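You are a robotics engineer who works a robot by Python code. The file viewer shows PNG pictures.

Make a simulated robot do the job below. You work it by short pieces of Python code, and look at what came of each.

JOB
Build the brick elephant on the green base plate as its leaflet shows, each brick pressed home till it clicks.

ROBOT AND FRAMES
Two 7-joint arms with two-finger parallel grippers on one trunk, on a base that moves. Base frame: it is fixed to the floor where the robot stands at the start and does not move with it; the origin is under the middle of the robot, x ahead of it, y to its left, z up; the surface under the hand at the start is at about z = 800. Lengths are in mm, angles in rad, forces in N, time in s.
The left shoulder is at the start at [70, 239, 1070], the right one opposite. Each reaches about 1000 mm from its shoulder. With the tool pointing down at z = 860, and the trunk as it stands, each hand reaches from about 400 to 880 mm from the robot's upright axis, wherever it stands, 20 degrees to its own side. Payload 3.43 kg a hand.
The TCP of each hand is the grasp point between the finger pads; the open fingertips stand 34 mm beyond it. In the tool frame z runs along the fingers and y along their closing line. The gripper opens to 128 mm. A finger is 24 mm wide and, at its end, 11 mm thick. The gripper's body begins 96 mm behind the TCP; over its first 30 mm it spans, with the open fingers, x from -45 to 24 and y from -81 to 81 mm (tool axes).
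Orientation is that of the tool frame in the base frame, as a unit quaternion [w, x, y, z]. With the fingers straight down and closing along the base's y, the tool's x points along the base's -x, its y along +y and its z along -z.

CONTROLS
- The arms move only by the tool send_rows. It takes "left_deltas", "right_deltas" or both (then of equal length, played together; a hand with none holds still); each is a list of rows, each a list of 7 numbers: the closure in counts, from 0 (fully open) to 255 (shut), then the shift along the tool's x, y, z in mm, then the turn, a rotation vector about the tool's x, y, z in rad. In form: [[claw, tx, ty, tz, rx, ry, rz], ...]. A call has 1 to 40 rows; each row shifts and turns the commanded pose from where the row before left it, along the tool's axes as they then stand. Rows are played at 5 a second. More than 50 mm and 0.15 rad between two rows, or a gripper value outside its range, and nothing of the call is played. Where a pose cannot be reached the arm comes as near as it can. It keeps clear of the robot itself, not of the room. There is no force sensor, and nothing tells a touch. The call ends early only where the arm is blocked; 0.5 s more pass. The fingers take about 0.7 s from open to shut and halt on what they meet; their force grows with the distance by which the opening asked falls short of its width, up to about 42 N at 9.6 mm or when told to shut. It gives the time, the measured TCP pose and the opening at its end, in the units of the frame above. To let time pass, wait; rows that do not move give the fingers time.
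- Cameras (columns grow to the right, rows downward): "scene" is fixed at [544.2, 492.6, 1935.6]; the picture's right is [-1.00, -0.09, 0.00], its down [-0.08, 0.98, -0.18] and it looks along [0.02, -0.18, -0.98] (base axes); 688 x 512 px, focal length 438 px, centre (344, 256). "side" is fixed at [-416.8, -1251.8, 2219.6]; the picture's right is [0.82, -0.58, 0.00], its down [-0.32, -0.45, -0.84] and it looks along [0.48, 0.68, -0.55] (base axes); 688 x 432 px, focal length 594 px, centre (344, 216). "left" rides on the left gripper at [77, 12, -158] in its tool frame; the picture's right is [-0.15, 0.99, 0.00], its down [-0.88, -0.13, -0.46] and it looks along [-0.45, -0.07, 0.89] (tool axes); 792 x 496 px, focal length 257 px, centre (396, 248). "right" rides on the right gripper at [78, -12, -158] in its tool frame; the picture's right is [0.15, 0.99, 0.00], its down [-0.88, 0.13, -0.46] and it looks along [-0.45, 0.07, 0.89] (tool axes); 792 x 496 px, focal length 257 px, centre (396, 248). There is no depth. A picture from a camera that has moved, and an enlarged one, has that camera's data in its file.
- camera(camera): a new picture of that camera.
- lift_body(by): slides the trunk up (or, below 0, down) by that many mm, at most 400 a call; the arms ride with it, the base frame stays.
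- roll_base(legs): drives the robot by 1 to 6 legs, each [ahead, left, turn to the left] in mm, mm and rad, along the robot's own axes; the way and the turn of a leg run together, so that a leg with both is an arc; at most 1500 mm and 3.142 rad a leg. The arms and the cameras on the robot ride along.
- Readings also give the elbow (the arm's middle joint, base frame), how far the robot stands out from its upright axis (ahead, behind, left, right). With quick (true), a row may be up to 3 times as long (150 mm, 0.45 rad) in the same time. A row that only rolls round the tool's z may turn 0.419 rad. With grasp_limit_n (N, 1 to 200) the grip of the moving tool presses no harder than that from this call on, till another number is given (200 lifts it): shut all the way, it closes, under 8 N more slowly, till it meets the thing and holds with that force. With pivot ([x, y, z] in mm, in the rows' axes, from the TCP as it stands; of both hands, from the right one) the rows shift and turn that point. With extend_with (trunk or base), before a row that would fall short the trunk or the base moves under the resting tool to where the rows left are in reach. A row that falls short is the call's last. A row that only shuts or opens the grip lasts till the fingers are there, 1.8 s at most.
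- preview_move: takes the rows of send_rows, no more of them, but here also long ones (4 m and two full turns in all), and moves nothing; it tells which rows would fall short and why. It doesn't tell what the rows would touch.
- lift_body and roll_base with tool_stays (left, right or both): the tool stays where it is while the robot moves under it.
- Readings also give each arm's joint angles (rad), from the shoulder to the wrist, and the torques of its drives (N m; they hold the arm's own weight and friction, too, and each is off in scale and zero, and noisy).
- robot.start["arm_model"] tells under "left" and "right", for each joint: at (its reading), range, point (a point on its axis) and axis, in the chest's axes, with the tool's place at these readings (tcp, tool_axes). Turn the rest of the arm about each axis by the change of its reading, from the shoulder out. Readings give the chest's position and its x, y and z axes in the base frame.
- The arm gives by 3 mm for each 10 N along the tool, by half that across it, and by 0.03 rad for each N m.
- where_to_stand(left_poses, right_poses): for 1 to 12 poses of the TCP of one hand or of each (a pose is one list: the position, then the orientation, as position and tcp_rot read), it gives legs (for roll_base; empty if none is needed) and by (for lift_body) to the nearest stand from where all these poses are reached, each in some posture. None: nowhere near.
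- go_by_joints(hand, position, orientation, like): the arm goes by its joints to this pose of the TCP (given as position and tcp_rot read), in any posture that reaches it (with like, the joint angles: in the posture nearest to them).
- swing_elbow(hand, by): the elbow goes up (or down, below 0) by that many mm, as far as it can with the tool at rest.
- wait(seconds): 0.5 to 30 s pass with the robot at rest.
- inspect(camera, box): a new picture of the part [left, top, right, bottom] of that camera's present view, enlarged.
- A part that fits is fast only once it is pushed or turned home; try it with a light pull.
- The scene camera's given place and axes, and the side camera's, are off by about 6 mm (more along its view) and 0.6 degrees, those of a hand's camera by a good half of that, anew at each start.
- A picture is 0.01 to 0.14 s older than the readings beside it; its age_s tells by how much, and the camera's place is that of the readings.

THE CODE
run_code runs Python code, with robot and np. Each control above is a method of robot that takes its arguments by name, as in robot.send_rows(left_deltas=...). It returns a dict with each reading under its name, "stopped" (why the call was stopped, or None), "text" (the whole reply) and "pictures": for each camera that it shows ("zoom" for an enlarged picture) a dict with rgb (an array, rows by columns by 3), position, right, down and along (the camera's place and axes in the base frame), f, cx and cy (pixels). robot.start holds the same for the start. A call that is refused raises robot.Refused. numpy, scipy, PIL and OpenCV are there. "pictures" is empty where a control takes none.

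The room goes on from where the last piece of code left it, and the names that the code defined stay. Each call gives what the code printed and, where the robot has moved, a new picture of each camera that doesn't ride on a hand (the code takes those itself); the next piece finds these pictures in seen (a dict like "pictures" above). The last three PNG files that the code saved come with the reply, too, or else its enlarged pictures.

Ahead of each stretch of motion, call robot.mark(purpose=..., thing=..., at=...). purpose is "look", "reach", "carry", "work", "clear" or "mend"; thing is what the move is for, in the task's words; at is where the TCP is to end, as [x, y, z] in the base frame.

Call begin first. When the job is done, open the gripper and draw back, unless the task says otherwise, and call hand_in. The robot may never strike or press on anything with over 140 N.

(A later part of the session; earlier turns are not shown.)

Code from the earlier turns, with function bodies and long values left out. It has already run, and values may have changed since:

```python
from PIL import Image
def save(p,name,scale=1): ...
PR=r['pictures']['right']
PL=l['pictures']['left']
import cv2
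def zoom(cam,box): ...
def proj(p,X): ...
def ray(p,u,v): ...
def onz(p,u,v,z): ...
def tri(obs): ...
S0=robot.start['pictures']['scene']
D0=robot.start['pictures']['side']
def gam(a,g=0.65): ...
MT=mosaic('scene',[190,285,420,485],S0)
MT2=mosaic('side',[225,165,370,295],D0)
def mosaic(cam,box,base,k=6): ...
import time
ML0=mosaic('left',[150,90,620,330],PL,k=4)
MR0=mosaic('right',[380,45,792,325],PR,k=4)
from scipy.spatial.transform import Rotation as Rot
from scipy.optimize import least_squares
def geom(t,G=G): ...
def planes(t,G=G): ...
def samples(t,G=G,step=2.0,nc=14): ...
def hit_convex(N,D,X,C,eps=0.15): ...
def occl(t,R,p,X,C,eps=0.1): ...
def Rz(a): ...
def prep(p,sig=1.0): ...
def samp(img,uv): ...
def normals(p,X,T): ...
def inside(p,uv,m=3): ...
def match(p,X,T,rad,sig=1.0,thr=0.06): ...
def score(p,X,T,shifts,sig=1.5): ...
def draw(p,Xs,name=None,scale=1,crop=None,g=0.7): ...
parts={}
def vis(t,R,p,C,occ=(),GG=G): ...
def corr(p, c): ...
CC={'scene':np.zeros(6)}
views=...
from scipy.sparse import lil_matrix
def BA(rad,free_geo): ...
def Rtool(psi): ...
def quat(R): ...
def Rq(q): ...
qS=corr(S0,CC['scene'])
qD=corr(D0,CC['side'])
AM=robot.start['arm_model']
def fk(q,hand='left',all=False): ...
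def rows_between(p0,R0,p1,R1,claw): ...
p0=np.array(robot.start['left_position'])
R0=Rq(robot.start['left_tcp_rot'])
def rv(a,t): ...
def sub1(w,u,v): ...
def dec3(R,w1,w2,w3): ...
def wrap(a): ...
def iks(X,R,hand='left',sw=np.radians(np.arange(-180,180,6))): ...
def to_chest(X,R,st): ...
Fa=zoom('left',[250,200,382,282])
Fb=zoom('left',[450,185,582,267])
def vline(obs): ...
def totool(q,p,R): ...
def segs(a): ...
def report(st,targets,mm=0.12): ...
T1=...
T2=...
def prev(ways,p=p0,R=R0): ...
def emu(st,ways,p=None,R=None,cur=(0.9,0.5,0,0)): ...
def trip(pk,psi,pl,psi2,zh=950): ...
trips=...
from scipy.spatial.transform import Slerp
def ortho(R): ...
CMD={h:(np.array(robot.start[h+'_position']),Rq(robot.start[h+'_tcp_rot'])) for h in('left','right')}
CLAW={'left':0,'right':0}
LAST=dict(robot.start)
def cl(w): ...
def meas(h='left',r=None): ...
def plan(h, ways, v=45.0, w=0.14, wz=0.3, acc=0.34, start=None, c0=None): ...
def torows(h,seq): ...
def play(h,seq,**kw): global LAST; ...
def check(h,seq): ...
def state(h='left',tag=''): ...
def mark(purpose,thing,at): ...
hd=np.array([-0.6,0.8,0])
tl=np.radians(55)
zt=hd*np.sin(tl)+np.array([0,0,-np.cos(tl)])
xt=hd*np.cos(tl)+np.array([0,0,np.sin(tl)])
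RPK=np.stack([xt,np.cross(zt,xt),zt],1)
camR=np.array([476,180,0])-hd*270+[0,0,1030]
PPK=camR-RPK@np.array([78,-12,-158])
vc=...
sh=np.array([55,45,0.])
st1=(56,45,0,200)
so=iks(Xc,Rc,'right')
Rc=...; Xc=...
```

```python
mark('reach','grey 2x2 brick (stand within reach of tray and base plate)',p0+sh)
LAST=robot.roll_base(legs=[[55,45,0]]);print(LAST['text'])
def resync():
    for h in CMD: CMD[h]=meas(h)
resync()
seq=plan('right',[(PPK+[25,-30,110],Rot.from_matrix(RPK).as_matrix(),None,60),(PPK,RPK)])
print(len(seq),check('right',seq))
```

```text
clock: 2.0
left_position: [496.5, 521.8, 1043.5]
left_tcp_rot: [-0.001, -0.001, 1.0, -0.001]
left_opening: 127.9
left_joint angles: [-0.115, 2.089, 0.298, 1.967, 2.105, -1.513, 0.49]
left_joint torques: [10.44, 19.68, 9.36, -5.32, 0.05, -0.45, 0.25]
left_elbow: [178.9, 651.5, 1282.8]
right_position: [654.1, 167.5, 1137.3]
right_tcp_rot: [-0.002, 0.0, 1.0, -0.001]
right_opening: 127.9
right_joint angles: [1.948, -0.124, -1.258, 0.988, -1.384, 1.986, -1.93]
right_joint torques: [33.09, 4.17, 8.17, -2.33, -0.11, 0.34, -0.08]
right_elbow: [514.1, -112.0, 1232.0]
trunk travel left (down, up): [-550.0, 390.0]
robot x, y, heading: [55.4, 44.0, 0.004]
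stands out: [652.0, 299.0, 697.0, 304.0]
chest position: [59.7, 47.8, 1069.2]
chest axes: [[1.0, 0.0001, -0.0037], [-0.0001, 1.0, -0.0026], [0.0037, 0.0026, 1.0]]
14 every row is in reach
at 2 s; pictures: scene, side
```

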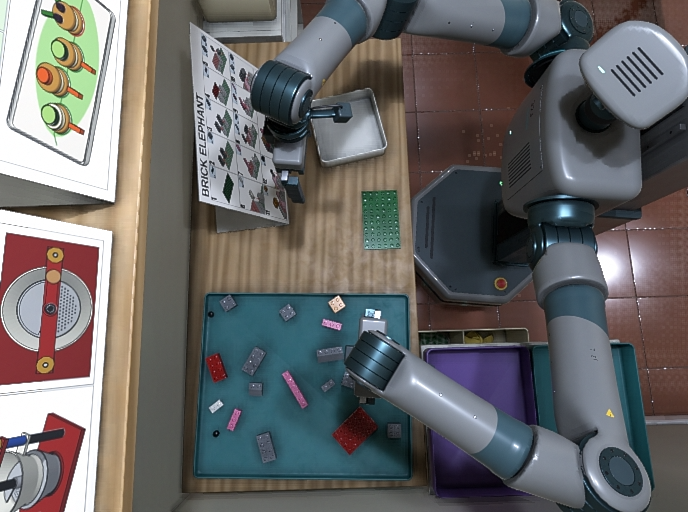

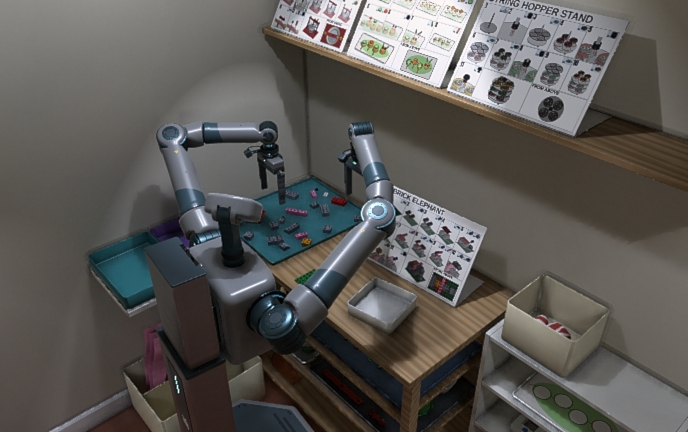

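```python
print([onz(qS,*u,855)[:2] for u in((311,103),(372,88),(386,152),(321,167))])
mark('clear','right hand, out of the way beside the green base plate',PPK)
play('right',seq);state('right');print(LAST['right_joint angles'],LAST['chest position'])
mark('reach','grey 2x2 brick (trunk up for the reach)',meas('left')[0])
LAST=robot.lift_body(by=200,tool_stays='both');print(LAST['text'])
save(robot.camera(camera='right')['pictures']['right'],'r.png')
```

```text
[array([ 684.94, -111.98]), array([ 525.6, -167.7]), array([477.01,  11.65]), array([642.51,  65.61])]
 t=5.4 tcp [597.1  39.7 878.3] err [0.31 0.75 2.82] rot err mrad [-2.08 10.38  2.96] open 127.9 elbow [ 503. -381.  989.]
[1.339, 0.524, -1.351, 1.552, -0.86, 1.347, -1.279] [56.4, 46.9, 1072.2]
clock: 8.9
left_position: [496.9, 521.8, 1043.0]
left_tcp_rot: [-0.001, -0.001, 1.0, -0.001]
left_opening: 127.9
left_joint angles: [-0.422, 1.96, 0.183, 2.126, 1.747, -1.164, 0.639]
left_joint torques: [11.97, 19.3, 9.17, -2.34, -0.11, -0.39, 0.26]
left_elbow: [222.3, 680.9, 1409.8]
right_position: [596.9, 39.9, 877.9]
right_tcp_rot: [-0.418, 0.398, 0.791, 0.201]
right_opening: 127.9
right_joint angles: [1.091, 0.45, -1.44, 1.328, -0.983, 1.278, -1.578]
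right_joint torques: [28.51, 1.81, 7.0, 1.09, -1.4, -0.11, -0.46]
right_elbow: [482.0, -349.6, 1087.9]
trunk travel left (down, up): [-750.0, 190.0]
robot x, y, heading: [55.4, 44.0, 0.004]
stands out: [724.0, 299.0, 721.0, 474.0]
chest position: [58.9, 46.6, 1268.6]
chest axes: [[1.0, 0.0002, -0.003], [-0.0002, 1.0, -0.0013], [0.003, 0.0013, 1.0]]
at 9 s; pictures: scene, side, r.png
```

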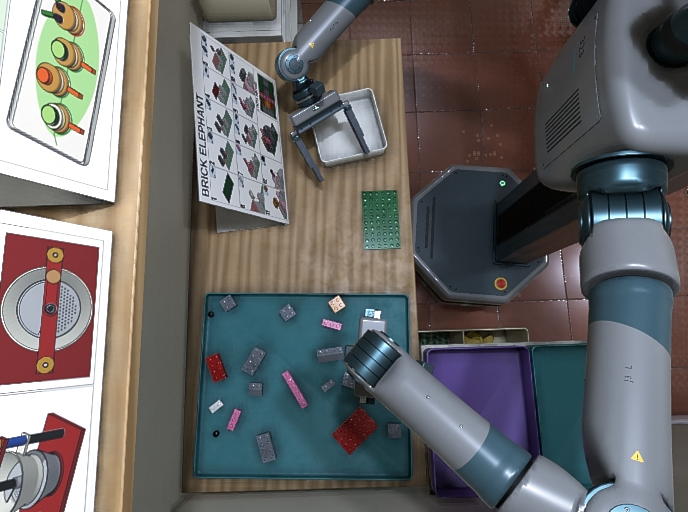

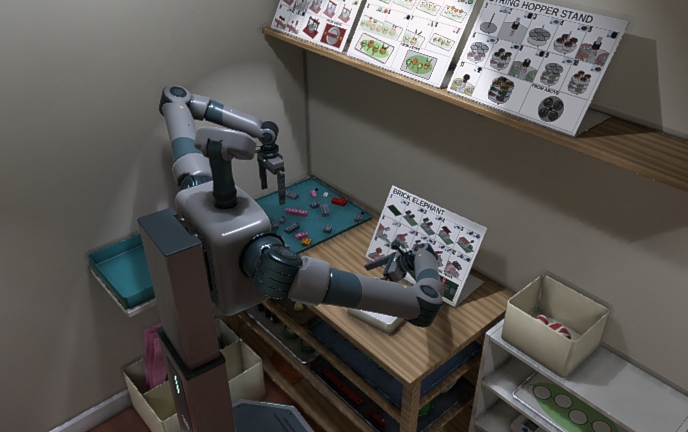

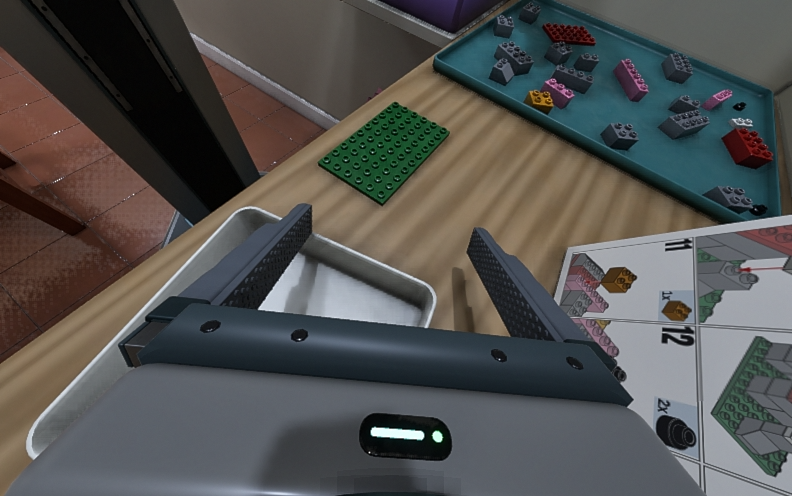

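```python
A=corr(zoom('scene',[280,80,400,190]),CC['scene']);B=corr(zoom('right',[200,180,460,345]),CC['right'])
im=np.zeros((512,688+792,3),np.uint8);im[:,:688]=gam(A['rgb'],.7);im[:496,688:]=gam(B['rgb'],.7);Image.fromarray(im).save('a.png')
d=np.abs(seen['scene']['rgb'].astype(int)-S0['rgb'].astype(int))[140:170,350:390].mean();print('box corner diff',d)
pr,Rr=meas('right')
for y in(-75,-64,64,75): print([pr+Rr@[x,y,34] for x in(-12,12)])
print(tri([(corr(PR,CC['right']),325,70),(qS,385,153),(qD,351,298)]),tri([(corr(PR,CC['right']),352,188),(qS,323,166),(qD,376,278)]))
```

```text
box corner diff 15.82611111111111
[array([523.97,  11.34, 849.78]), array([515.97,  22.43, 869.51])]
[array([532.75,  17.97, 849.62]), array([524.75,  29.05, 869.35])]
[array([634.93,  95.03, 847.73]), array([626.94, 106.12, 867.46])]
[array([643.71, 101.65, 847.57]), array([635.72, 112.74, 867.3 ])]
[484.08   7.24 859.87] [642.33  54.38 844.52]
at 9 s; pictures: a.png
```

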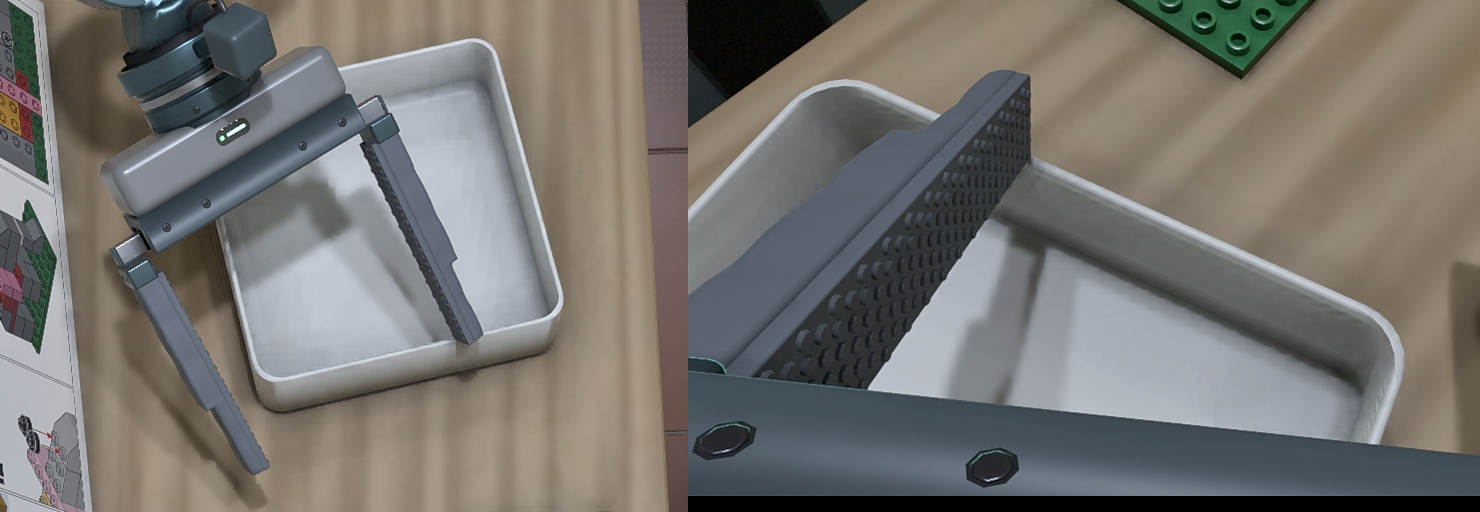

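```python
resync()
pr,Rr=CMD['right']
mark('mend','right hand, clear of the white box rim',pr+[0,0,30])
play('right',plan('right',[(pr+[0,0,30],Rr)]));state('right')
def chest(r=None):
    r=r or LAST;return np.array(r['chest position']),ortho(np.array(r['chest axes']).T)
o,Rb=chest();print(Rb, Rz(0.004))
qn=np.array(LAST['left_joint angles']);X,Rt=fk(qn);print('fk',Rb@X+o,meas()[0])
tgt=np.array([*parts['gC']['p'][:2],915.]);psi=wrap(parts['gC']['yaw']-np.pi)
so=[s for s in iks(Rb.T@(tgt-o),Rb.T@Rtool(psi)) if s[1][1]<np.pi/2 and s[1][5]<0 and 85<np.degrees(s[0])<110]
for s in so:
    tr=[fk(qn+(s[1]-qn)*u,all=True) for u in np.linspace(0,1,11)]
    print(round(np.degrees(s[0])),s[1],'min z',min((Rb@t[0]+o)[2] for t in tr),'max elbow y',max((Rb@t[2][3]+o)[1] for t in tr),Rb@tr[5][0]+o)
```

```text
t=10.8 tcp [595.6  36.7 907. ] err [-1.3 -3.2 -0.9] rot err mrad [  4.04 -18.03   1.34] open 127.9 elbow [ 481. -364. 1100.]
[[ 1. -0.  0.]
 [ 0.  1.  0.]
 [-0. -0.  1.]] [[ 1. -0.  0.]
 [ 0.  1.  0.]
 [ 0.  0.  1.]]
fk [ 493.34  518.8  1046.88] [ 497.3  521.7 1043.4]
90 [ 0.64  1.37 -0.81  1.83  1.37 -1.46  0.15] min z 914.9788841972781 max elbow y 712.6852633958075 [478.49 617.53 992.12]
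96 [ 0.44  1.31 -0.54  1.83  1.32 -1.55  0.13] min z 914.9764728544465 max elbow y 712.4880873216297 [484.63 614.87 994.81]
102 [ 0.33  1.24 -0.36  1.83  1.27 -1.63  0.11] min z 914.9741993031848 max elbow y 712.3784733656844 [488.37 614.16 996.34]
108 [ 0.27  1.17 -0.23  1.83  1.21 -1.72  0.08] min z 914.9722290112683 max elbow y 712.4920674675609 [490.9  615.01 997.55]
at 11 s; pictures: scene, side
```

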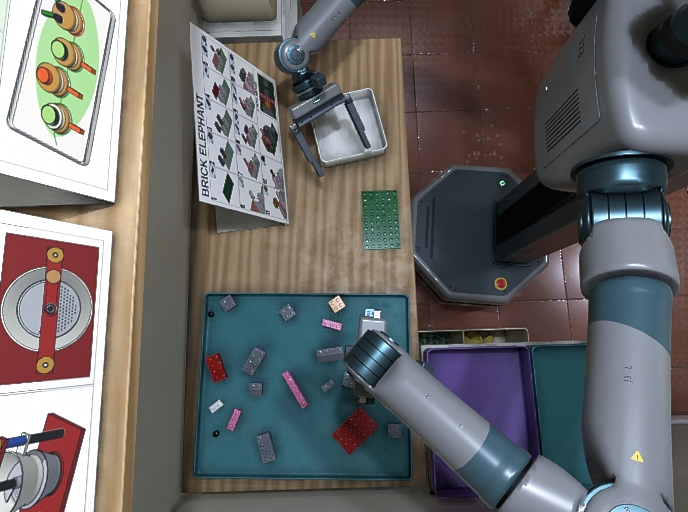

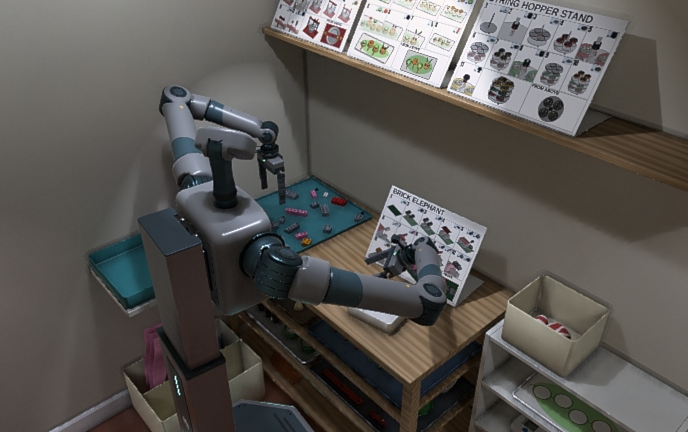

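```python
CMD['right']=(PPK+[0,0,30],RPK)
tgt=np.array([*parts['gC']['p'][:2],895.])
mark('reach','grey 2x2 brick',[*tgt[:2],846])
LAST=robot.go_by_joints(hand='left',position=[float(x) for x in tgt],orientation=quat(Rtool(psi)),like=[0.36,1.27,-0.42,1.82,1.28,-1.58,0.12])
CMD['left']=(tgt,Rtool(psi));state();print(LAST['left_joint angles'])
LOG=[]
def shot(cam,X,k=6,pad=8):
    # enlarged picture round the points X, with the readings it belongs to
    p,R=meas(cam) if cam in CMD else (None,None)
    b=robot.camera(camera=cam)['pictures'][cam]
    uv=proj(corr(b,CC[cam]),np.array(X));lo=uv.min(0)-pad;hi=uv.max(0)+pad
    H,W=b['rgb'].shape[:2];c=(lo+hi)/2;s=np.maximum(hi-lo,[int(W/k),int(H/k)])
    lo=np.clip(np.round(c-s/2),0,[W,H]-s);box=[*lo,*(lo+np.ceil(s))]
    m=mosaic(cam,box,b,k);m['cam']=cam;m['tcp']=(p,R);m['full']=b['rgb'];m['open']=LAST.get(cam+'_opening')
    return m
def corners(t,R,p):
    a,b,h,*_=geom(t);return np.array([[x,y,z] for x in(-a,a) for y in(-b,b) for z in(0,h+4.5)])@R.T+p
def pose(k): v=parts[k];return v['t'],Rz(v['yaw']),v['p']
t=time.time()
M1=shot('left',np.vstack([corners(*pose(k)) for k in('gC','s4','L1','rp','g12')]));print(time.time()-t,M1['rgb'].shape)
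q=corr(M1,CC['left'])
draw(q,[(lambda r:r[0][r[3]])(vis(*pose(k),q['position'])) for k in('gC','s4','L1','rp','g12')],'a.png',scale=0.7);
```

```text
t=14.4 tcp [529.5 596.1 896.2] err [1.2 0.2 1.2] rot err mrad [-3.46  4.48  0.53] open 127.9 elbow [ 200.  688. 1142.]
[0.333, 1.257, -0.422, 1.826, 1.265, -1.576, 0.119]
15.89080286026001 (1554, 2136, 3)
at 14 s; pictures: scene, side, a.png
```

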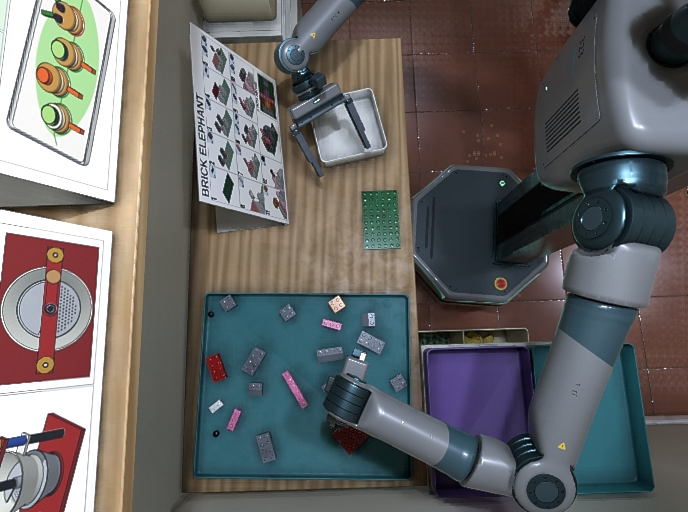

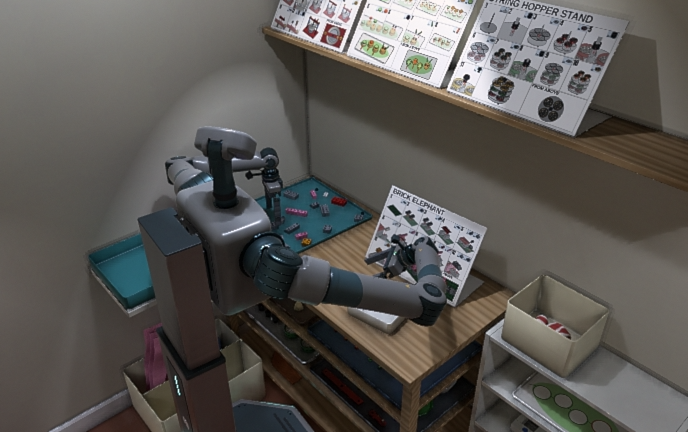

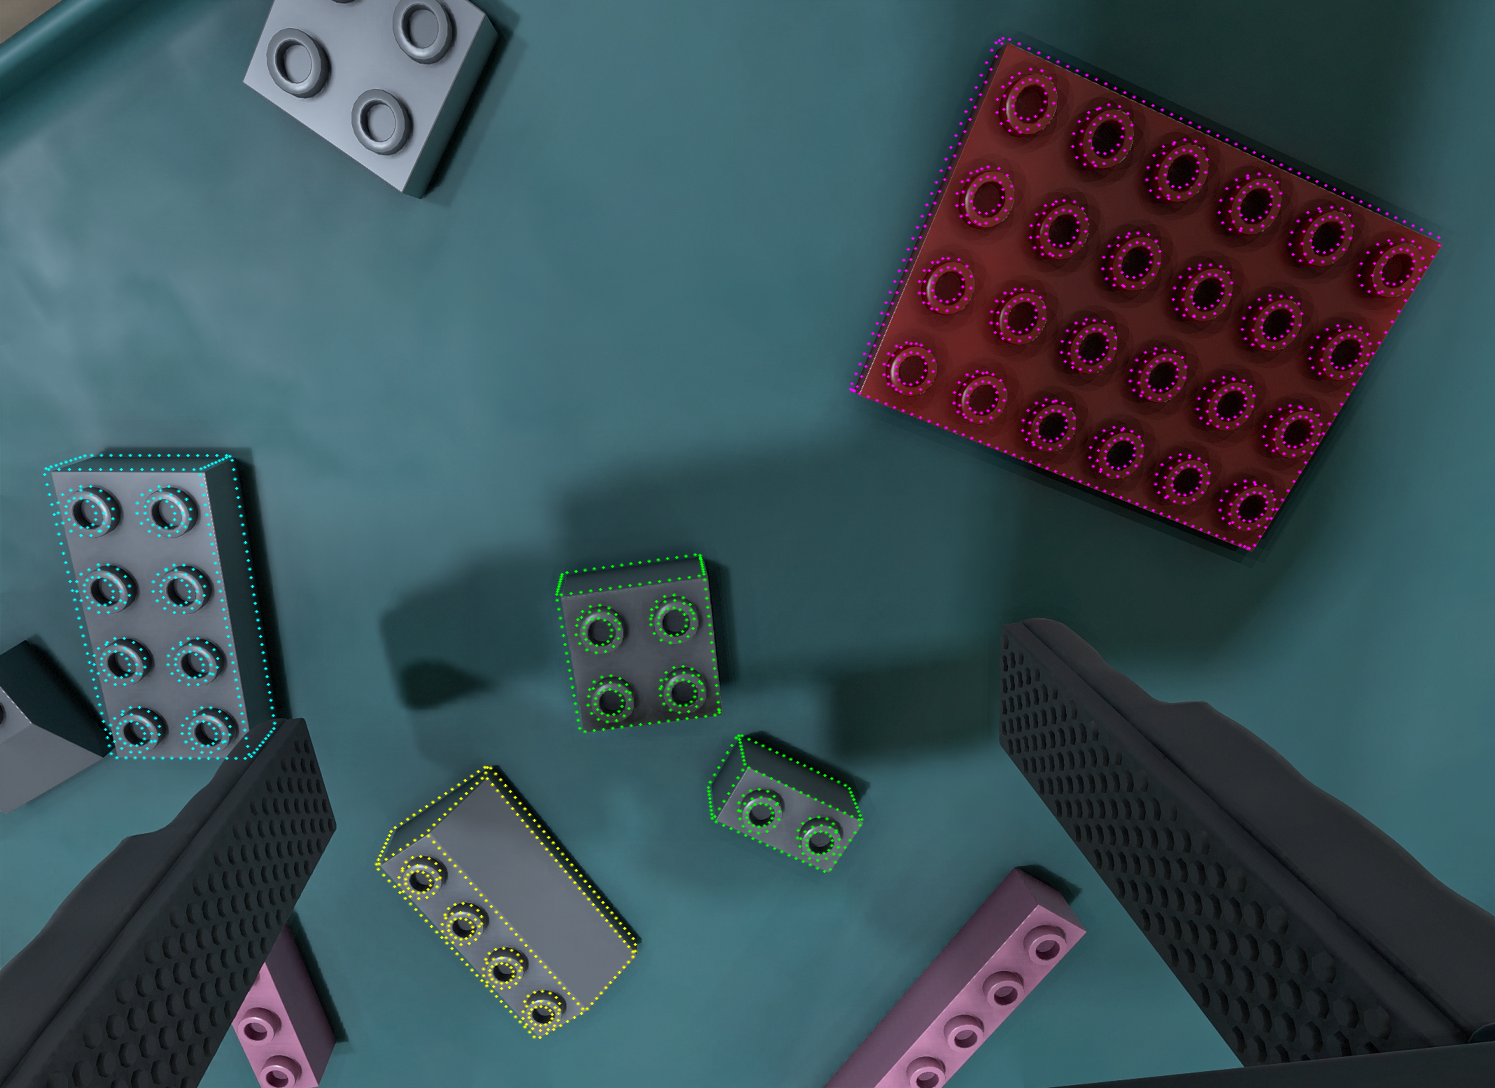

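```python
def intool(M):
    t=totool(M,*M['tcp']);return t['position'],t['right'],t['along']
np.set_printoptions(precision=3);print(intool(M1));tt=totool(PL,p0,R0);print(tt['position'],tt['right'],tt['along']);np.set_printoptions(precision=2)
M2=shot('right',corners(*pose('base')));print(intool(M2))
def fitgroup(Ms,items,R,p,sig,rads=(8,5,3,2),occ=(),search=0,masks=None,R_prior=None,p_prior=None,kinds=None,verbose=False,axes=None):
    # items: (type,R,p) in the group's frame; sig: prior sigmas (mm x3, deg x3) about `axes`
    R=R.copy();p=np.array(p,float);Rp=R.copy() if R_prior is None else R_prior;pp=p.copy() if p_prior is None else np.array(p_prior,float);A=np.eye(3) if axes is None else axes
    sg=np.r_[sig[:3],np.radians(sig[3:])];data=[]
    for iv,M in enumerate(Ms):
        W=[(t,R@Ri,R@pi+p) for t,Ri,pi in items];XX=[];TT=[];KK=[]
        for i,wi in enumerate(W):
            X,T,K=samples(wi[0]);X=X@wi[1].T+wi[2];T=T@wi[1].T
            m=inside(M,proj(M,X),6)&(((X-M['position'])@M['along'])>20);X,T,K=X[m],T[m],K[m]
            if not len(X): continue
            m=~occl(*wi,X,M['position'])
            for o in W[:i]+W[i+1:]+list(occ):
                if m.any(): idx=np.where(m)[0];m[idx]&=~occ_any(o,X[idx],M['position'])
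            if kinds is not None: m&=np.isin(K,kinds)
            XX.append(X[m]);TT.append(T[m]);KK.append(K[m])
        X=np.vstack(XX);data.append(((X-p)@R,np.vstack(TT)@R,np.concatenate(KK)))
    if search:
        g=np.arange(-search,search+.01,0.4);sh=np.array([[x,y,0] for x in g for y in g])@A.T
        X,T,K=data[0];k=np.random.RandomState(0).permutation(len(X))[:500]
        p=p+sh[score(Ms[0],X[k]@R.T+p,T[k]@R.T,sh,1.5).argmax()]
    for rad in rads:
        ob=[]
        for M,(X,T,K) in zip(Ms,data):
            uv,n,w=match(M,X@R.T+p,T@R.T,rad);ob.append((uv,n,w*np.choose(K,[1,1,.6,.6,.3])))
        def f(x):
            R1=Rot.from_rotvec(A@x[3:]).as_matrix()@R;p1=p+A@x[:3];r=[]
            for M,(X,T,K),(uv,n,w) in zip(Ms,data,ob):
                e=((proj(M,X@R1.T+p1)-uv)*n).sum(1);r.append(0.35*w*e/np.sqrt(1+(e/(0.5*rad))**2))
            r.append(np.r_[A.T@(p1-pp),A.T@Rot.from_matrix(R1@Rp.T).as_rotvec()]/sg);return np.concatenate(r)
        s=least_squares(f,np.zeros(6),x_scale=[1,1,1,.02,.02,.02],max_nfev=8)
        R=Rot.from_rotvec(A@s.x[3:]).as_matrix()@R;p=p+A@s.x[:3]
    info=[]
    for M,(X,T,K),(uv,n,w) in zip(Ms,data,ob):
        e=((proj(M,X@R.T+p)-uv)*n).sum(1);info.append((len(X),round(float(np.mean((w>0)&(np.abs(e)<1.2))),2)))
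    return dict(R=R,p=p,X=[d[0]@R.T+p for d in data],info=info,sd=np.sqrt(np.diag(np.linalg.inv(s.jac.T@s.jac)))*[1,1,1,57.3,57.3,57.3])
def occ_any(o,X,C):
    if o[0]=='box':
        _,R,p,lo,hi=o;N=np.vstack([np.eye(3),-np.eye(3)]);return hit_convex(N,np.r_[hi,-np.array(lo)],(X-p)@R,(C-p)@R,0)
    return occl(*o,X,C,eps=0.3)
def handocc(p,R,w,m=1.5):
    o=[]
    for s in(-1,1):
        for z0,z1,th in((5,34,11),(-96,5,19)):
            y=sorted([s*(w/2-0.3),s*(w/2+th+m)]);o.append(('box',R,p,[-12-m,y[0],z0],[12+m,y[1],z1+m]))
    o.append(('box',R,p,[-45,-90,-150],[26,90,-94]));return o
def ypr(R): return np.degrees(Rot.from_matrix(R).as_euler('ZYX'))
I3=np.eye(3);Z3=np.zeros(3)
q=corr(M1,CC['left'])
for k in('gC','s4','L1','rp','g12'):
    t,R,p=pose(k);f=fitgroup([q],[(t,I3,Z3)],R,p,[5,5,5,1,1,5],search=2,occ=handocc(*M1['tcp'],128));print(k,f['p'],f['p']-p,ypr(f['R']),f['info'],f['sd'])
q2=corr(M2,CC['right']);t,R,p=pose('base');f=fitgroup([q2],[(t,I3,Z3)],R,p,[5,5,5,1,1,5],search=4);print(f['p'],f['p']-p,ypr(f['R']),f['info'],f['sd'])
draw(q2,f['X'],'a.png');
```

```text
(array([  78.312,   10.678, -155.479]), array([-0.144,  0.99 , -0.002]), array([-0.451, -0.064,  0.89 ]))
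[  78.083    8.756 -157.7  ] [-0.146  0.989  0.001] [-0.451 -0.067  0.89 ]
(array([  77.1 ,  -11.64, -158.38]), array([ 0.15,  0.99, -0.  ]), array([-0.45,  0.07,  0.89]))
gC [529.32 596.35 804.27] [ 1.01  0.45 -1.58] [165.15  -0.02   0.03] [(240, 0.97)] [0.23 0.21 0.69 0.58 0.42 0.31]
s4 [581.57 539.08 803.37] [ 1.47 -0.19 -2.47] [12.62 -0.21 -0.37] [(336, 0.91)] [0.31 0.22 0.54 0.46 0.4  0.25]
L1 [481.82 501.51 803.7 ] [ 0.74 -0.13 -2.15] [157.28  -0.14   0.19] [(411, 0.85)] [0.11 0.27 0.5  0.33 0.33 0.18]
rp [506.2  714.29 804.96] [ 0.9   0.51 -0.89] [47.62  0.17  0.14] [(1056, 0.91)] [0.06 0.11 0.25 0.22 0.21 0.06]
g12 [580.39 612.81 803.22] [ 1.7   0.25 -2.63] [-139.35    0.1     0.14] [(168, 0.96)] [0.55 0.14 1.09 0.45 0.51 0.41]
[477.83 184.53 800.77] [ 1.85  4.01 -0.6 ] [97.31  0.6   0.79] [(2526, 0.4)] [0.28 0.38 0.42 0.15 0.18 0.1 ]
at 14 s; pictures: a.png
```

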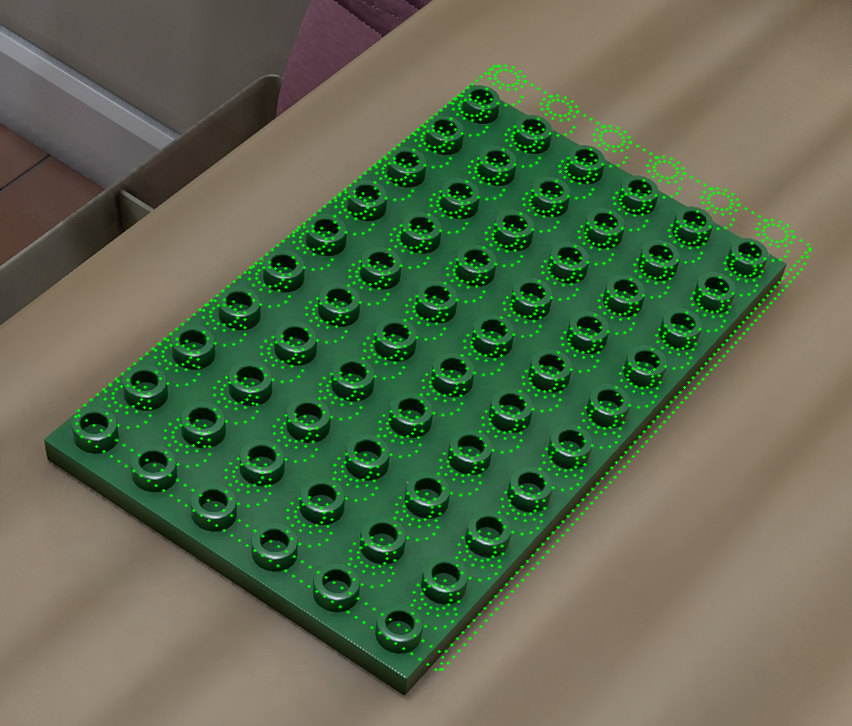

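```python
def nommount(s):
    az=np.radians(8.4)*s;t=np.radians(27.0)
    al=np.array([-np.sin(t)*np.cos(az),-np.sin(t)*np.sin(az),np.cos(t)]);rt=np.array([-np.sin(az),np.cos(az),0])
    return dict(position=np.array([77.5,11.5*s,-158.]),right=rt,down=np.cross(al,rt),along=al)
MOUNT={'left':nommount(1),'right':nommount(-1)}
def fromtcp(M,cam=None,tcp=None):
    cam=cam or M['cam'];p,R=tcp or M['tcp'];m=MOUNT[cam];q=dict(M)
    q.update(position=p+R@m['position'],right=R@m['right'],down=R@m['down'],along=R@m['along']);return q
ML0.update(cam='left',tcp=(p0,R0));MR0.update(cam='right',tcp=(np.array(robot.start['right_position']),Rq(robot.start['right_tcp_rot'])))
for M in(M1,M2): prep(M,1.0);prep(M,1.5)
def camdiff(a,b):
    A=ortho(np.stack([a['right'],a['down'],a['along']],1));B=ortho(np.stack([b['right'],b['down'],b['along']],1))
    return np.r_[A.T@(b['position']-a['position']),np.degrees(Rot.from_matrix(A.T@B).as_rotvec())]
for M in(ML0,M1,MR0,M2): print('given vs from tcp',camdiff(fromtcp(M),M))
# start values of each view's whole correction
t,R,p=pose('base');cn=np.array([[-79.8,47.8,6.4],[-79.8,-47.8,6.4],[79.8,-47.8,6.4]])@R.T+p
s=least_squares(lambda c:np.r_[(proj(corr(fromtcp(M2),c),cn)-[(45,440),(406,679),(786,262)]).ravel(),c[:3]/3,c[3:]/.4],np.zeros(6));print(s.x,s.fun)
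VW=[dict(cam='scene',M=MT,ks=views[0][2]+[],c=CC['scene'].copy()),dict(cam='side',M=MT2,ks=views[4][2],c=CC['side'].copy()),
dict(cam='left',M=fromtcp(ML0),ks=views[2][2],c=camdiff(fromtcp(ML0),corr(ML0,CC['left']))),
dict(cam='left',M=fromtcp(M1),ks=['gC','s4','rp','g12'],c=camdiff(fromtcp(M1),corr(M1,CC['left']))),
dict(cam='right',M=fromtcp(MR0),ks=views[3][2],c=camdiff(fromtcp(MR0),corr(MR0,CC['right']))),
dict(cam='right',M=fromtcp(M2),ks=['base'],c=s.x)]
from scipy.optimize._numdiff import approx_derivative,group_columns
def BA2(rad,extra=None):
    names=sorted({k for v in VW for k in v['ks']});nv=len(VW);obs=[]
    for i,v in enumerate(VW):
        q=corr(v['M'],v['c'])
        for k in v['ks']:
            X,T,K,m=vis(*pose(k),q['position']);X,T,K=X[m],T[m],K[m];uv,n,w=match(q,X,T,rad)
            t,R,p=pose(k);obs.append((i,k,(X-p)@R,uv,n,w*np.choose(K,[1,1,.6,.6,.3])))
    o=6*nv+14
    x0=np.r_[np.concatenate([v['c'] for v in VW]),MC['left'],MC['right'],parts['gA']['p'][2],parts['base']['p'][2],np.concatenate([[*parts[k]['p'][:2],parts[k]['yaw']] for k in names])]
    def f(x):
        qs=[corr(v['M'],x[6*i:6*i+6]) for i,v in enumerate(VW)];r=[]
        for i,k,X,uv,n,w in obs:
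            j=o+3*names.index(k);p=np.array([x[j],x[j+1],x[o-1] if k=='base' else x[o-2]])
            e=((proj(qs[i],X@Rz(x[j+2]).T+p)-uv)*n).sum(1);r.append(0.35*w*e/np.sqrt(1+(e/(0.5*rad))**2))
        mc={'left':x[6*nv:6*nv+6],'right':x[6*nv+6:6*nv+12]}
        for i,v in enumerate(VW):
            c=x[6*i:6*i+6]
            r.append((c-mc[v['cam']])/([.4]*3+[.1]*3) if v['cam'] in mc else c/([5]*3+[.4]*3))
        for h in mc: r.append(mc[h]/([2.5]*3+[.3]*3))
        if extra: r.append(extra(mc))
        r.append([(x[o+3*i+2]-x0[o+3*i+2])*(1e3 if parts[k]['t']=='eye' else 0) for i,k in enumerate(names)])
        return np.concatenate(r)
    sp=lil_matrix((len(f(x0)),len(x0)),dtype=int);row=0
    for i,k,X,*_ in obs:
        j=o+3*names.index(k);n=len(X);sp[row:row+n,6*i:6*i+6]=1;sp[row:row+n,o-2:o]=1;sp[row:row+n,j:j+3]=1;row+=n
    sp[row:-len(names),:o]=1
    for i in range(len(names)): sp[sp.shape[0]-len(names)+i,o+3*i+2]=1
    sp=sp.tocsr();grp=group_columns(sp);x=x0.copy()
    for it in range(3):
        J=approx_derivative(f,x,method='2-point',abs_step=1e-4,sparsity=(sp,grp)).toarray();x=x-np.linalg.solve(J.T@J+1e-4*np.eye(len(x)),J.T@f(x))
    for i,v in enumerate(VW): v['c']=x[6*i:6*i+6]
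    MC['left']=x[6*nv:6*nv+6];MC['right']=x[6*nv+6:6*nv+12]
    for k in parts: parts[k]['p'][2]=x[o-1] if k=='base' else x[o-2]
    for i,k in enumerate(names): j=o+3*i;parts[k]['p'][:2]=x[j:j+2];parts[k]['yaw']=x[j+2]
    print(rad,np.sqrt(np.mean(f(x)**2)),x[o-2:o])
MC={'left':np.zeros(6),'right':np.zeros(6)}
for rad in(8,6,4,3,2.5,2): BA2(rad)
print(MC)
for v in VW: print(v['cam'],v['c'])
def toolcam(M,cam='left',c=None):
    q=dict(M);q.update(MOUNT[cam]);return corr(q,MC[cam] if c is None else c)
ta=toolcam(Fa);tb=toolcam(Fb);print(ta['position'])
print(onz(ta,403,140,34),onz(ta,450,297,34),onz(tb,993-792,97,34),onz(tb,991-792,268,34))
print(parts['gC'],parts['base'])
```

```text
given vs from tcp [-2.8  -0.29  0.19 -0.11 -0.03 -0.03]
given vs from tcp [-0.93 -1.75  1.94 -0.07  0.15 -0.04]
given vs from tcp [-0.84 -2.37 -1.22 -0.14  0.09  0.04]
given vs from tcp [-0.2   0.51 -0.17 -0.17  0.06  0.03]
[ 4.55 -2.74 -4.4  -0.3   0.17  0.37] [-0.84  0.22  0.59 -0.77  0.38  0.62  1.52 -0.91 -1.47 -0.76  0.43  0.93]
8 0.304432749902105 [803.85 798.81]
6 0.2241871347073232 [804.05 798.96]
4 0.1531396258281778 [804.16 799.08]
3 0.12705540784775807 [804.2 799.1]
2.5 0.11605632078803421 [804.24 799.11]
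2 0.10534008984741006 [804.28 799.14]
{'left': array([-3.06, -0.82,  2.62, -0.2 , -0.04, -0.32]), 'right': array([ 1.06, -3.86, -2.2 , -0.28,  0.34,  0.3 ])}
scene [ 0.22  2.81  2.92  0.22 -0.1   0.51]
side [-1.6   0.19 -0.8  -0.1   0.06  0.37]
left [-3.53 -0.39  2.15 -0.26 -0.11 -0.28]
left [-2.66 -1.28  3.16 -0.15  0.03 -0.4 ]
right [ 0.79 -3.91 -2.58 -0.21  0.32  0.29]
right [ 1.35 -3.92 -1.87 -0.38  0.41  0.33]
[  77.49    8.41 -155.29]
[ 12.  -64.5  34. ] [-11.53 -64.58  34.  ] [11.76 65.32 34.  ] [-11.85  65.35  34.  ]
{'t': 'b22', 'p': array([526.75, 596.24, 804.28]), 'yaw': np.float64(2.8836260588925455)} {'t': 'base', 'p': array([473.79, 180.69, 799.14]), 'yaw': np.float64(1.6887516786365546)}
at 14 s; pictures: none, as the robot has not moved
```

```python
for h in MOUNT:
    q=corr(MOUNT[h],MC[h]);MOUNT[h]={k:q[k] for k in('position','right','down','along')}
CC['scene']=VW[0]['c'].copy();CC['side']=VW[1]['c'].copy();RVC=VW[5]['c']-MC['right']
qs=corr(MT,CC['scene']);qS=corr(S0,CC['scene']);qD=corr(D0,CC['side'])
for k,c in(('e1',(123,176)),('e2',(153,895))):
    X=onz(qs,*c,804.3+10.7);parts[k]['p'][:2]=X[:2]
parts['base']['yaw']-=np.pi
BASE={'R':Rz(parts['base']['yaw']),'p':parts['base']['p'].copy()}
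L0=6.4;L1_=L0+19.2;L2_=L1_+19.2;L3_=L2_+6.4;L4_=L3_+19.2;L5_=L4_+19.2
SLOT={'leg1':('b22',.5,3.5,L0,0),'leg2':('b22',.5,1.5,L0,0),'leg3':('b22',4.5,3.5,L0,0),'leg4':('b22',4.5,1.5,L0,0),
'hip':('b24',.5,2.5,L1_,90),'shoulder':('b24',4.5,2.5,L1_,90),'belly':('p46',2.5,2.5,L2_,0),
'trunk1':('s22',8.5,2.5,L0,-90),'trunk2':('b12',8,2.5,L1_,90),'tusk':('p12',8,2.5,L2_,90),
'ear1':('b13',4,4,L3_,90),'ear2':('b13',4,1,L3_,90),'rump':('s24',.5,2.5,L3_,90),'head':('b24',6.5,2.5,L3_,0),
'back':('b24',2.5,2.5,L3_,90),'ears':('b16',4,2.5,L4_,90),'skull':('b22',5.5,2.5,L4_,0),'brow':('s22',7.5,2.5,L4_,-90),
'seat':('b22',2.5,2.5,L4_,0),'eye1':('eye',7,3,L5_,0),'eye2':('eye',7,2,L5_,0)}
def slot(s): t,i,j,z,a=SLOT[s];return t,Rz(np.radians(a)),np.array([(i-4.5)*16,(j-2.5)*16,z])
def slotw(s): t,R,p=slot(s);return t,BASE['R']@R,BASE['R']@p+BASE['p']
BUILT=[]
def built(): return [('base',I3,Z3)]+[slot(s) for s in BUILT]
def builtw(): return [(t,BASE['R']@R,BASE['R']@p+BASE['p']) for t,R,p in built()]
def shot(cam,X,k=6,pad=6):
    b=dict(robot.camera(camera=cam)['pictures'][cam]);b['cam']=cam
    if cam in MOUNT:
        b['tcp']=meas(cam);b['open']=LAST[cam+'_opening'];b['given']={k_:b[k_] for k_ in('position','right','down','along')};b=fromtcp(b)
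    else: b=corr(b,CC[cam])
    uv=proj(b,np.array(X));lo=uv.min(0)-pad;hi=uv.max(0)+pad
    H,W=b['rgb'].shape[:2];lo=np.maximum(lo,0);hi=np.minimum(hi,[W,H]);c=(lo+hi)/2;s=np.ceil(np.maximum(hi-lo,[int(W/k),int(H/k)]))
    lo=np.clip(np.round(c-s/2),0,[W,H]-s);m=mosaic(cam,[*lo,*(lo+s)],b,k);m['full']=b['rgb'];prep(m,1.0);prep(m,1.5);return m
def err(h='left'):
    p,R=meas(h);return p-CMD[h][0],R@CMD[h][1].T
def grip(c=255,**kw): return play('left',[(CMD['left'][0],CMD['left'][1],c)],**kw)
TIP=7.0
e,eR=err();psi=wrap(parts['gC']['yaw']-np.pi);Rg=Rtool(psi)
Pg=parts['gC']['p']+[0,0,TIP+34]
play('left',plan('left',[(Pg-e*0.7+[0,0,20],Rg,cl(52),10),(Pg-e*0.7,Rg,cl(48))],v=25));state(tag='down');print(Pg)
Mg=shot('left',np.vstack([corners(*pose('gC')),Pg+[[0,40,-34],[0,-40,-34]]]))
f=fitgroup([Mg],[('b22',I3,Z3)],*pose('gC')[1:],[3,3,3,.3,.3,3],search=2,occ=handocc(*Mg['tcp'],Mg['open']))
p,R=meas();print(f['p'],ypr(f['R']),f['info'],'in tool',R.T@(f['p']-p))
draw(Mg,f['X'],'a.png');
```

```text
down t=16.1 tcp [525.3 597.8 844.4] err [-0.61  1.7  -0.04] rot err mrad [-1.73  2.24 -2.65] open 48.7 elbow [ 198.  681. 1123.]
[526.75 596.24 845.28]
[525.93 597.26 803.96] [165.18   0.08   0.01] [(240, 0.9)] in tool [-0.82 -0.27 40.44]
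at 16 s; pictures: scene, side, a.png
```

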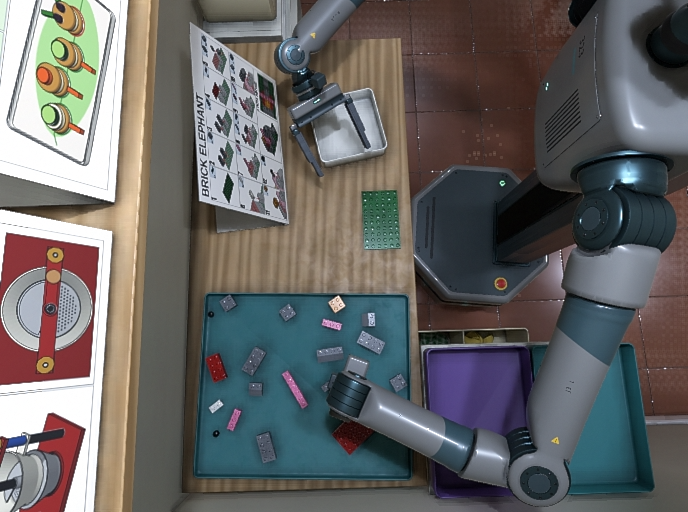

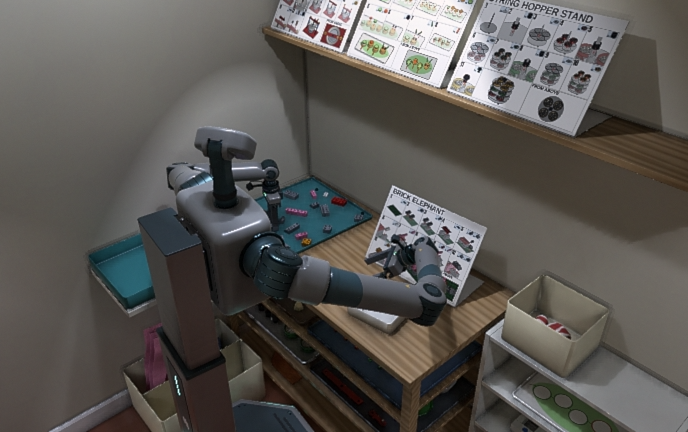

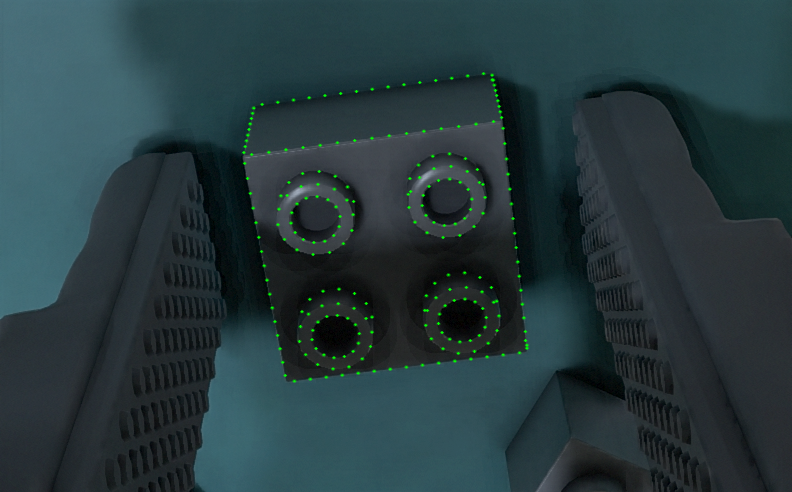

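```python
HELD=dict(t='b22',R=R.T@f['R'],p=R.T@(f['p']-p))
ta=toolcam(Mg,c=np.zeros(6));print('tips',onz(ta,190,153,34),onz(ta,579,99,34))
grip(255);state(tag='gripped')
def toolfor(s,psi,dz=0):
    # TCP pose that puts the held part into slot s
    t,Rs,ps=slotw(s);Rt=Rtool(psi);return ps+[0,0,dz]-Rt@HELD['p'],Rt
PSI_I=parts['base']['yaw']+np.pi/2;print(PSI_I)
Ph,Rh=toolfor('leg1',PSI_I,12);pc,Rc=CMD['left']
mark('carry','grey 2x2 brick',Ph-[0,0,12])
seq=plan('left',[(pc+[0,0,55],Rc,None,30),(Ph+[0,0,42],Rh,None,35),(Ph,Rh)]);print(len(seq),check('left',seq))
play('left',seq);state(tag='hover');print(LAST['left_joint angles'])
def symfix(Rpart,Rslot,t):
    n={'b22':4,'eye':72}.get(t,1 if t[0]=='s' else 2)
    return min([Rpart@Rz(2*np.pi*k/n) for k in range(n)],key=lambda R:Rot.from_matrix(R@Rslot.T).magnitude())
def look(s,right=True,span=34,show=True,tilt=1.5,rsearch=2):
    t,Rs,ps=slotw(s);p,R=meas();hp=p+R@HELD['p'];hR=symfix(R@HELD['R'],Rs,t)
    X=np.vstack([corners(t,hR,hp),corners(t,Rs,ps),ps+np.array([[x,y,0] for x in(-span-12,span*.3) for y in(-span,span)])@Rz(np.arctan2(-R[1,0],-R[0,0])).T])
    ML=shot('left',X);oc=handocc(p,R,ML['open'])
    fh=fitgroup([ML],[(t,I3,Z3)],hR,hp,[2,1,1,tilt,tilt,1.5],occ=oc+builtw(),search=1.2,axes=R,rads=(6,4,3,2))
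    fb=fitgroup([ML],built(),BASE['R'],BASE['p'],[3,3,1.5,.15,.15,1],occ=oc+[(t,fh['R'],fh['p'])],search=2.4,rads=(6,4,3,2))
    rel=lambda fh,fb:(fb['R'].T@(fh['p']-fb['p'])-slot(s)[2],ypr(fb['R'].T@fh['R']@slot(s)[1].T))
    d,a=rel(fh,fb);print('L: off(I,J,z)',d,'yaw,tiltJ,tiltI',a,fh['info'],fb['info'],'| in tool',R.T@(fh['p']-p),'base',fb['p'],ypr(fb['R']))
    out=dict(ML=ML,fh=fh,fb=fb,d=d,a=a,tcp=(p,R));ims=[draw(ML,fh['X']+fb['X'],g=0.6)]
    if right:
        X=np.vstack([corners(t,hR,hp),corners(t,Rs,ps),ps+np.array([[x,y,0] for x in(-span,span) for y in(-span,span)]),ps*[1,1,0]+[0,0,BASE['p'][2]]])
        MR=corr(shot('right',X),RVC)
        gb=fitgroup([MR],built(),BASE['R'],BASE['p'],[2,2,2,.2,.2,.5],occ=oc+[(t,fh['R'],fh['p'])],search=rsearch,rads=(5,3,2))
        # bring the right camera into the left picture's frame, then fit the held part in both
        T=fb['R']@gb['R'].T;MR2=dict(MR);MR2.update(position=T@(MR['position']-gb['p'])+fb['p'],right=T@MR['right'],down=T@MR['down'],along=T@MR['along'])
        W=[(tt,fb['R']@Ri,fb['R']@pi+fb['p']) for tt,Ri,pi in built()]
        f2=fitgroup([ML,MR2],[(t,I3,Z3)],fh['R'],fh['p'],[2,2,2,tilt*1.5,tilt*1.5,2],occ=oc+W,axes=R,rads=(6,4,3,2))
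        d,a=rel(f2,fb);print('L+R: off',d,'ang',a,f2['info'],gb['info'],'| in tool',R.T@(f2['p']-p),'sd',f2['sd'],'baseR',gb['p'],ypr(gb['R']))
        out.update(f2=f2,d2=d,a2=a,MR=MR2,gb=gb);ims.append(draw(MR2,[f2['X'][1],(gb['X'][0]-gb['p'])@T.T+fb['p']],g=0.6))
    if show: sheet(ims)
    return out
def sheet(ims,name='a.png',h=520):
    ims=[cv2.resize(i,(int(i.shape[1]*h/i.shape[0]),h),interpolation=cv2.INTER_AREA) for i in ims];Image.fromarray(np.hstack(ims)).save(name)
o=look('leg1')
```

```text
tips [ 11.85 -24.69  34.  ] [12.05 25.96 34.  ]
gripped t=17.6 tcp [524.8 596.7 843.7] err [-1.11  0.6  -0.74] rot err mrad [-1.98  0.26 -2.91] open 30.2 elbow [ 197.  681. 1122.]
0.11795535184165806
12 every row is in reach
hover t=20.6 tcp [480.  246.3 859.1] err [-1.3  -0.    1.12] rot err mrad [-4.23  3.76 -3.85] open 30.2 elbow [ 371.  567. 1062.]
[0.845, 0.787, -1.229, 2.262, 1.059, -1.716, 1.461]
L: off(I,J,z) [-0.14 -1.3  12.85] yaw,tiltJ,tiltI [-0.38 -0.29  0.04] [(211, 0.83)] [(544, 0.9)] | in tool [-0.93  0.42 40.54] base [473.65 181.23 799.31] [-83.26   0.01  -0.03]
L+R: off [-0.21 -1.56 13.68] ang [-0.33 -0.24  0.13] [(209, 0.78), (101, 0.89)] [(1469, 0.97)] | in tool [-0.66  0.48 39.7 ] sd [0.12 0.17 0.15 0.53 0.34 0.3 ] baseR [474.96 182.01 797.92] [-83.23   0.01   0.06]
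at 21 s; pictures: scene, side, a.png
```

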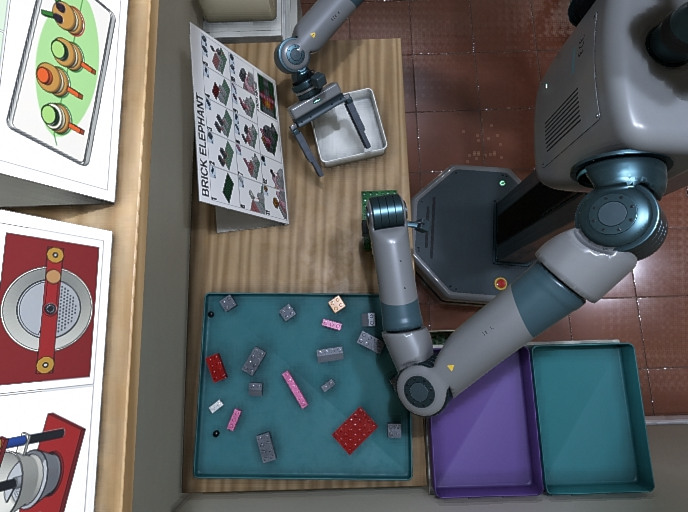

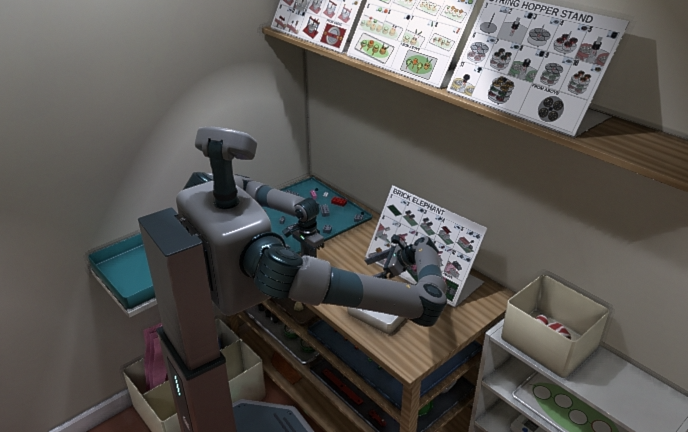

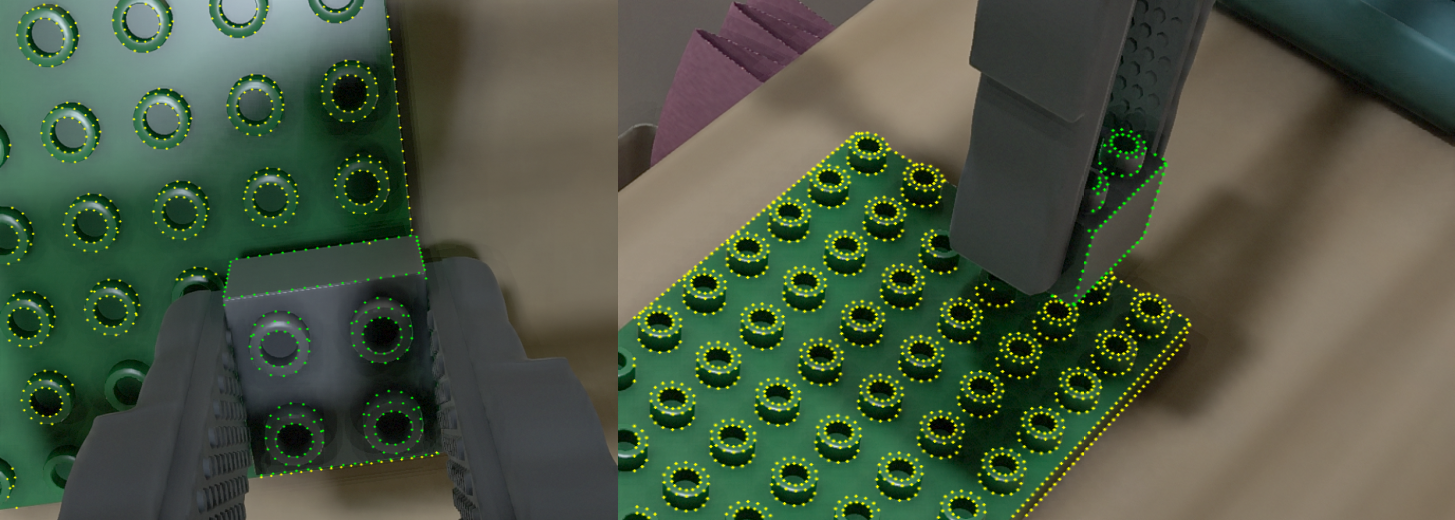

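```python
def correct(o,s,dz,off=(0,0),tiltgain=0.6,key='2'):
    # commanded pose that brings the held part to its slot (+off in I,J and dz)
    f=o['f2'] if key=='2' and 'f2' in o else o['fh'];fb=o['fb'];t,Ri,pi=slot(s)
    want=fb['R']@(pi+[off[0],off[1],dz])+fb['p'];w=Rot.from_matrix(fb['R']@Ri@f['R'].T).as_rotvec();w[:2]*=tiltgain
    if t=='eye': w[2]=0
    dR=Rot.from_rotvec(w).as_matrix();p,R=o['tcp'];pc,Rc=o.get('cmd',CMD['left'])
    return pc+(want+dR@(p-f['p'])-p),dR@Rc
P1,R1=correct(o,'leg1',5.7)
play('left',plan('left',[(P1,R1)],v=8));state(tag='low')
HELD['p']=o['tcp'][1].T@(o['f2']['p']-o['tcp'][0])
o=look('leg1');print(LAST['left_joint torques'])
```

```text
low t=21.8 tcp [483.6 245.3 850.8] err [ 0.66 -0.89  0.81] rot err mrad [ 1.17  6.54 -1.66] open 30.2 elbow [ 373.  563. 1057.]
L: off(I,J,z) [-0.3   1.05  5.32] yaw,tiltJ,tiltI [0.14 0.27 0.05] [(209, 0.88)] [(535, 0.82)] | in tool [-0.82  0.48 40.11] base [474.69 180.15 799.  ] [-83.21  -0.01  -0.03]
L+R: off [-0.28  0.96  5.49] ang [ 0.07  0.23 -0.01] [(209, 0.86), (97, 0.78)] [(1447, 0.96)] | in tool [-0.73  0.46 39.94] sd [0.12 0.19 0.16 0.57 0.35 0.31] baseR [474.93 182.08 797.92] [-83.25   0.     0.04]
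[16.74, 8.18, 8.46, 3.16, -0.09, -0.37, 0.24]
at 22 s; pictures: scene, side, a.png
```

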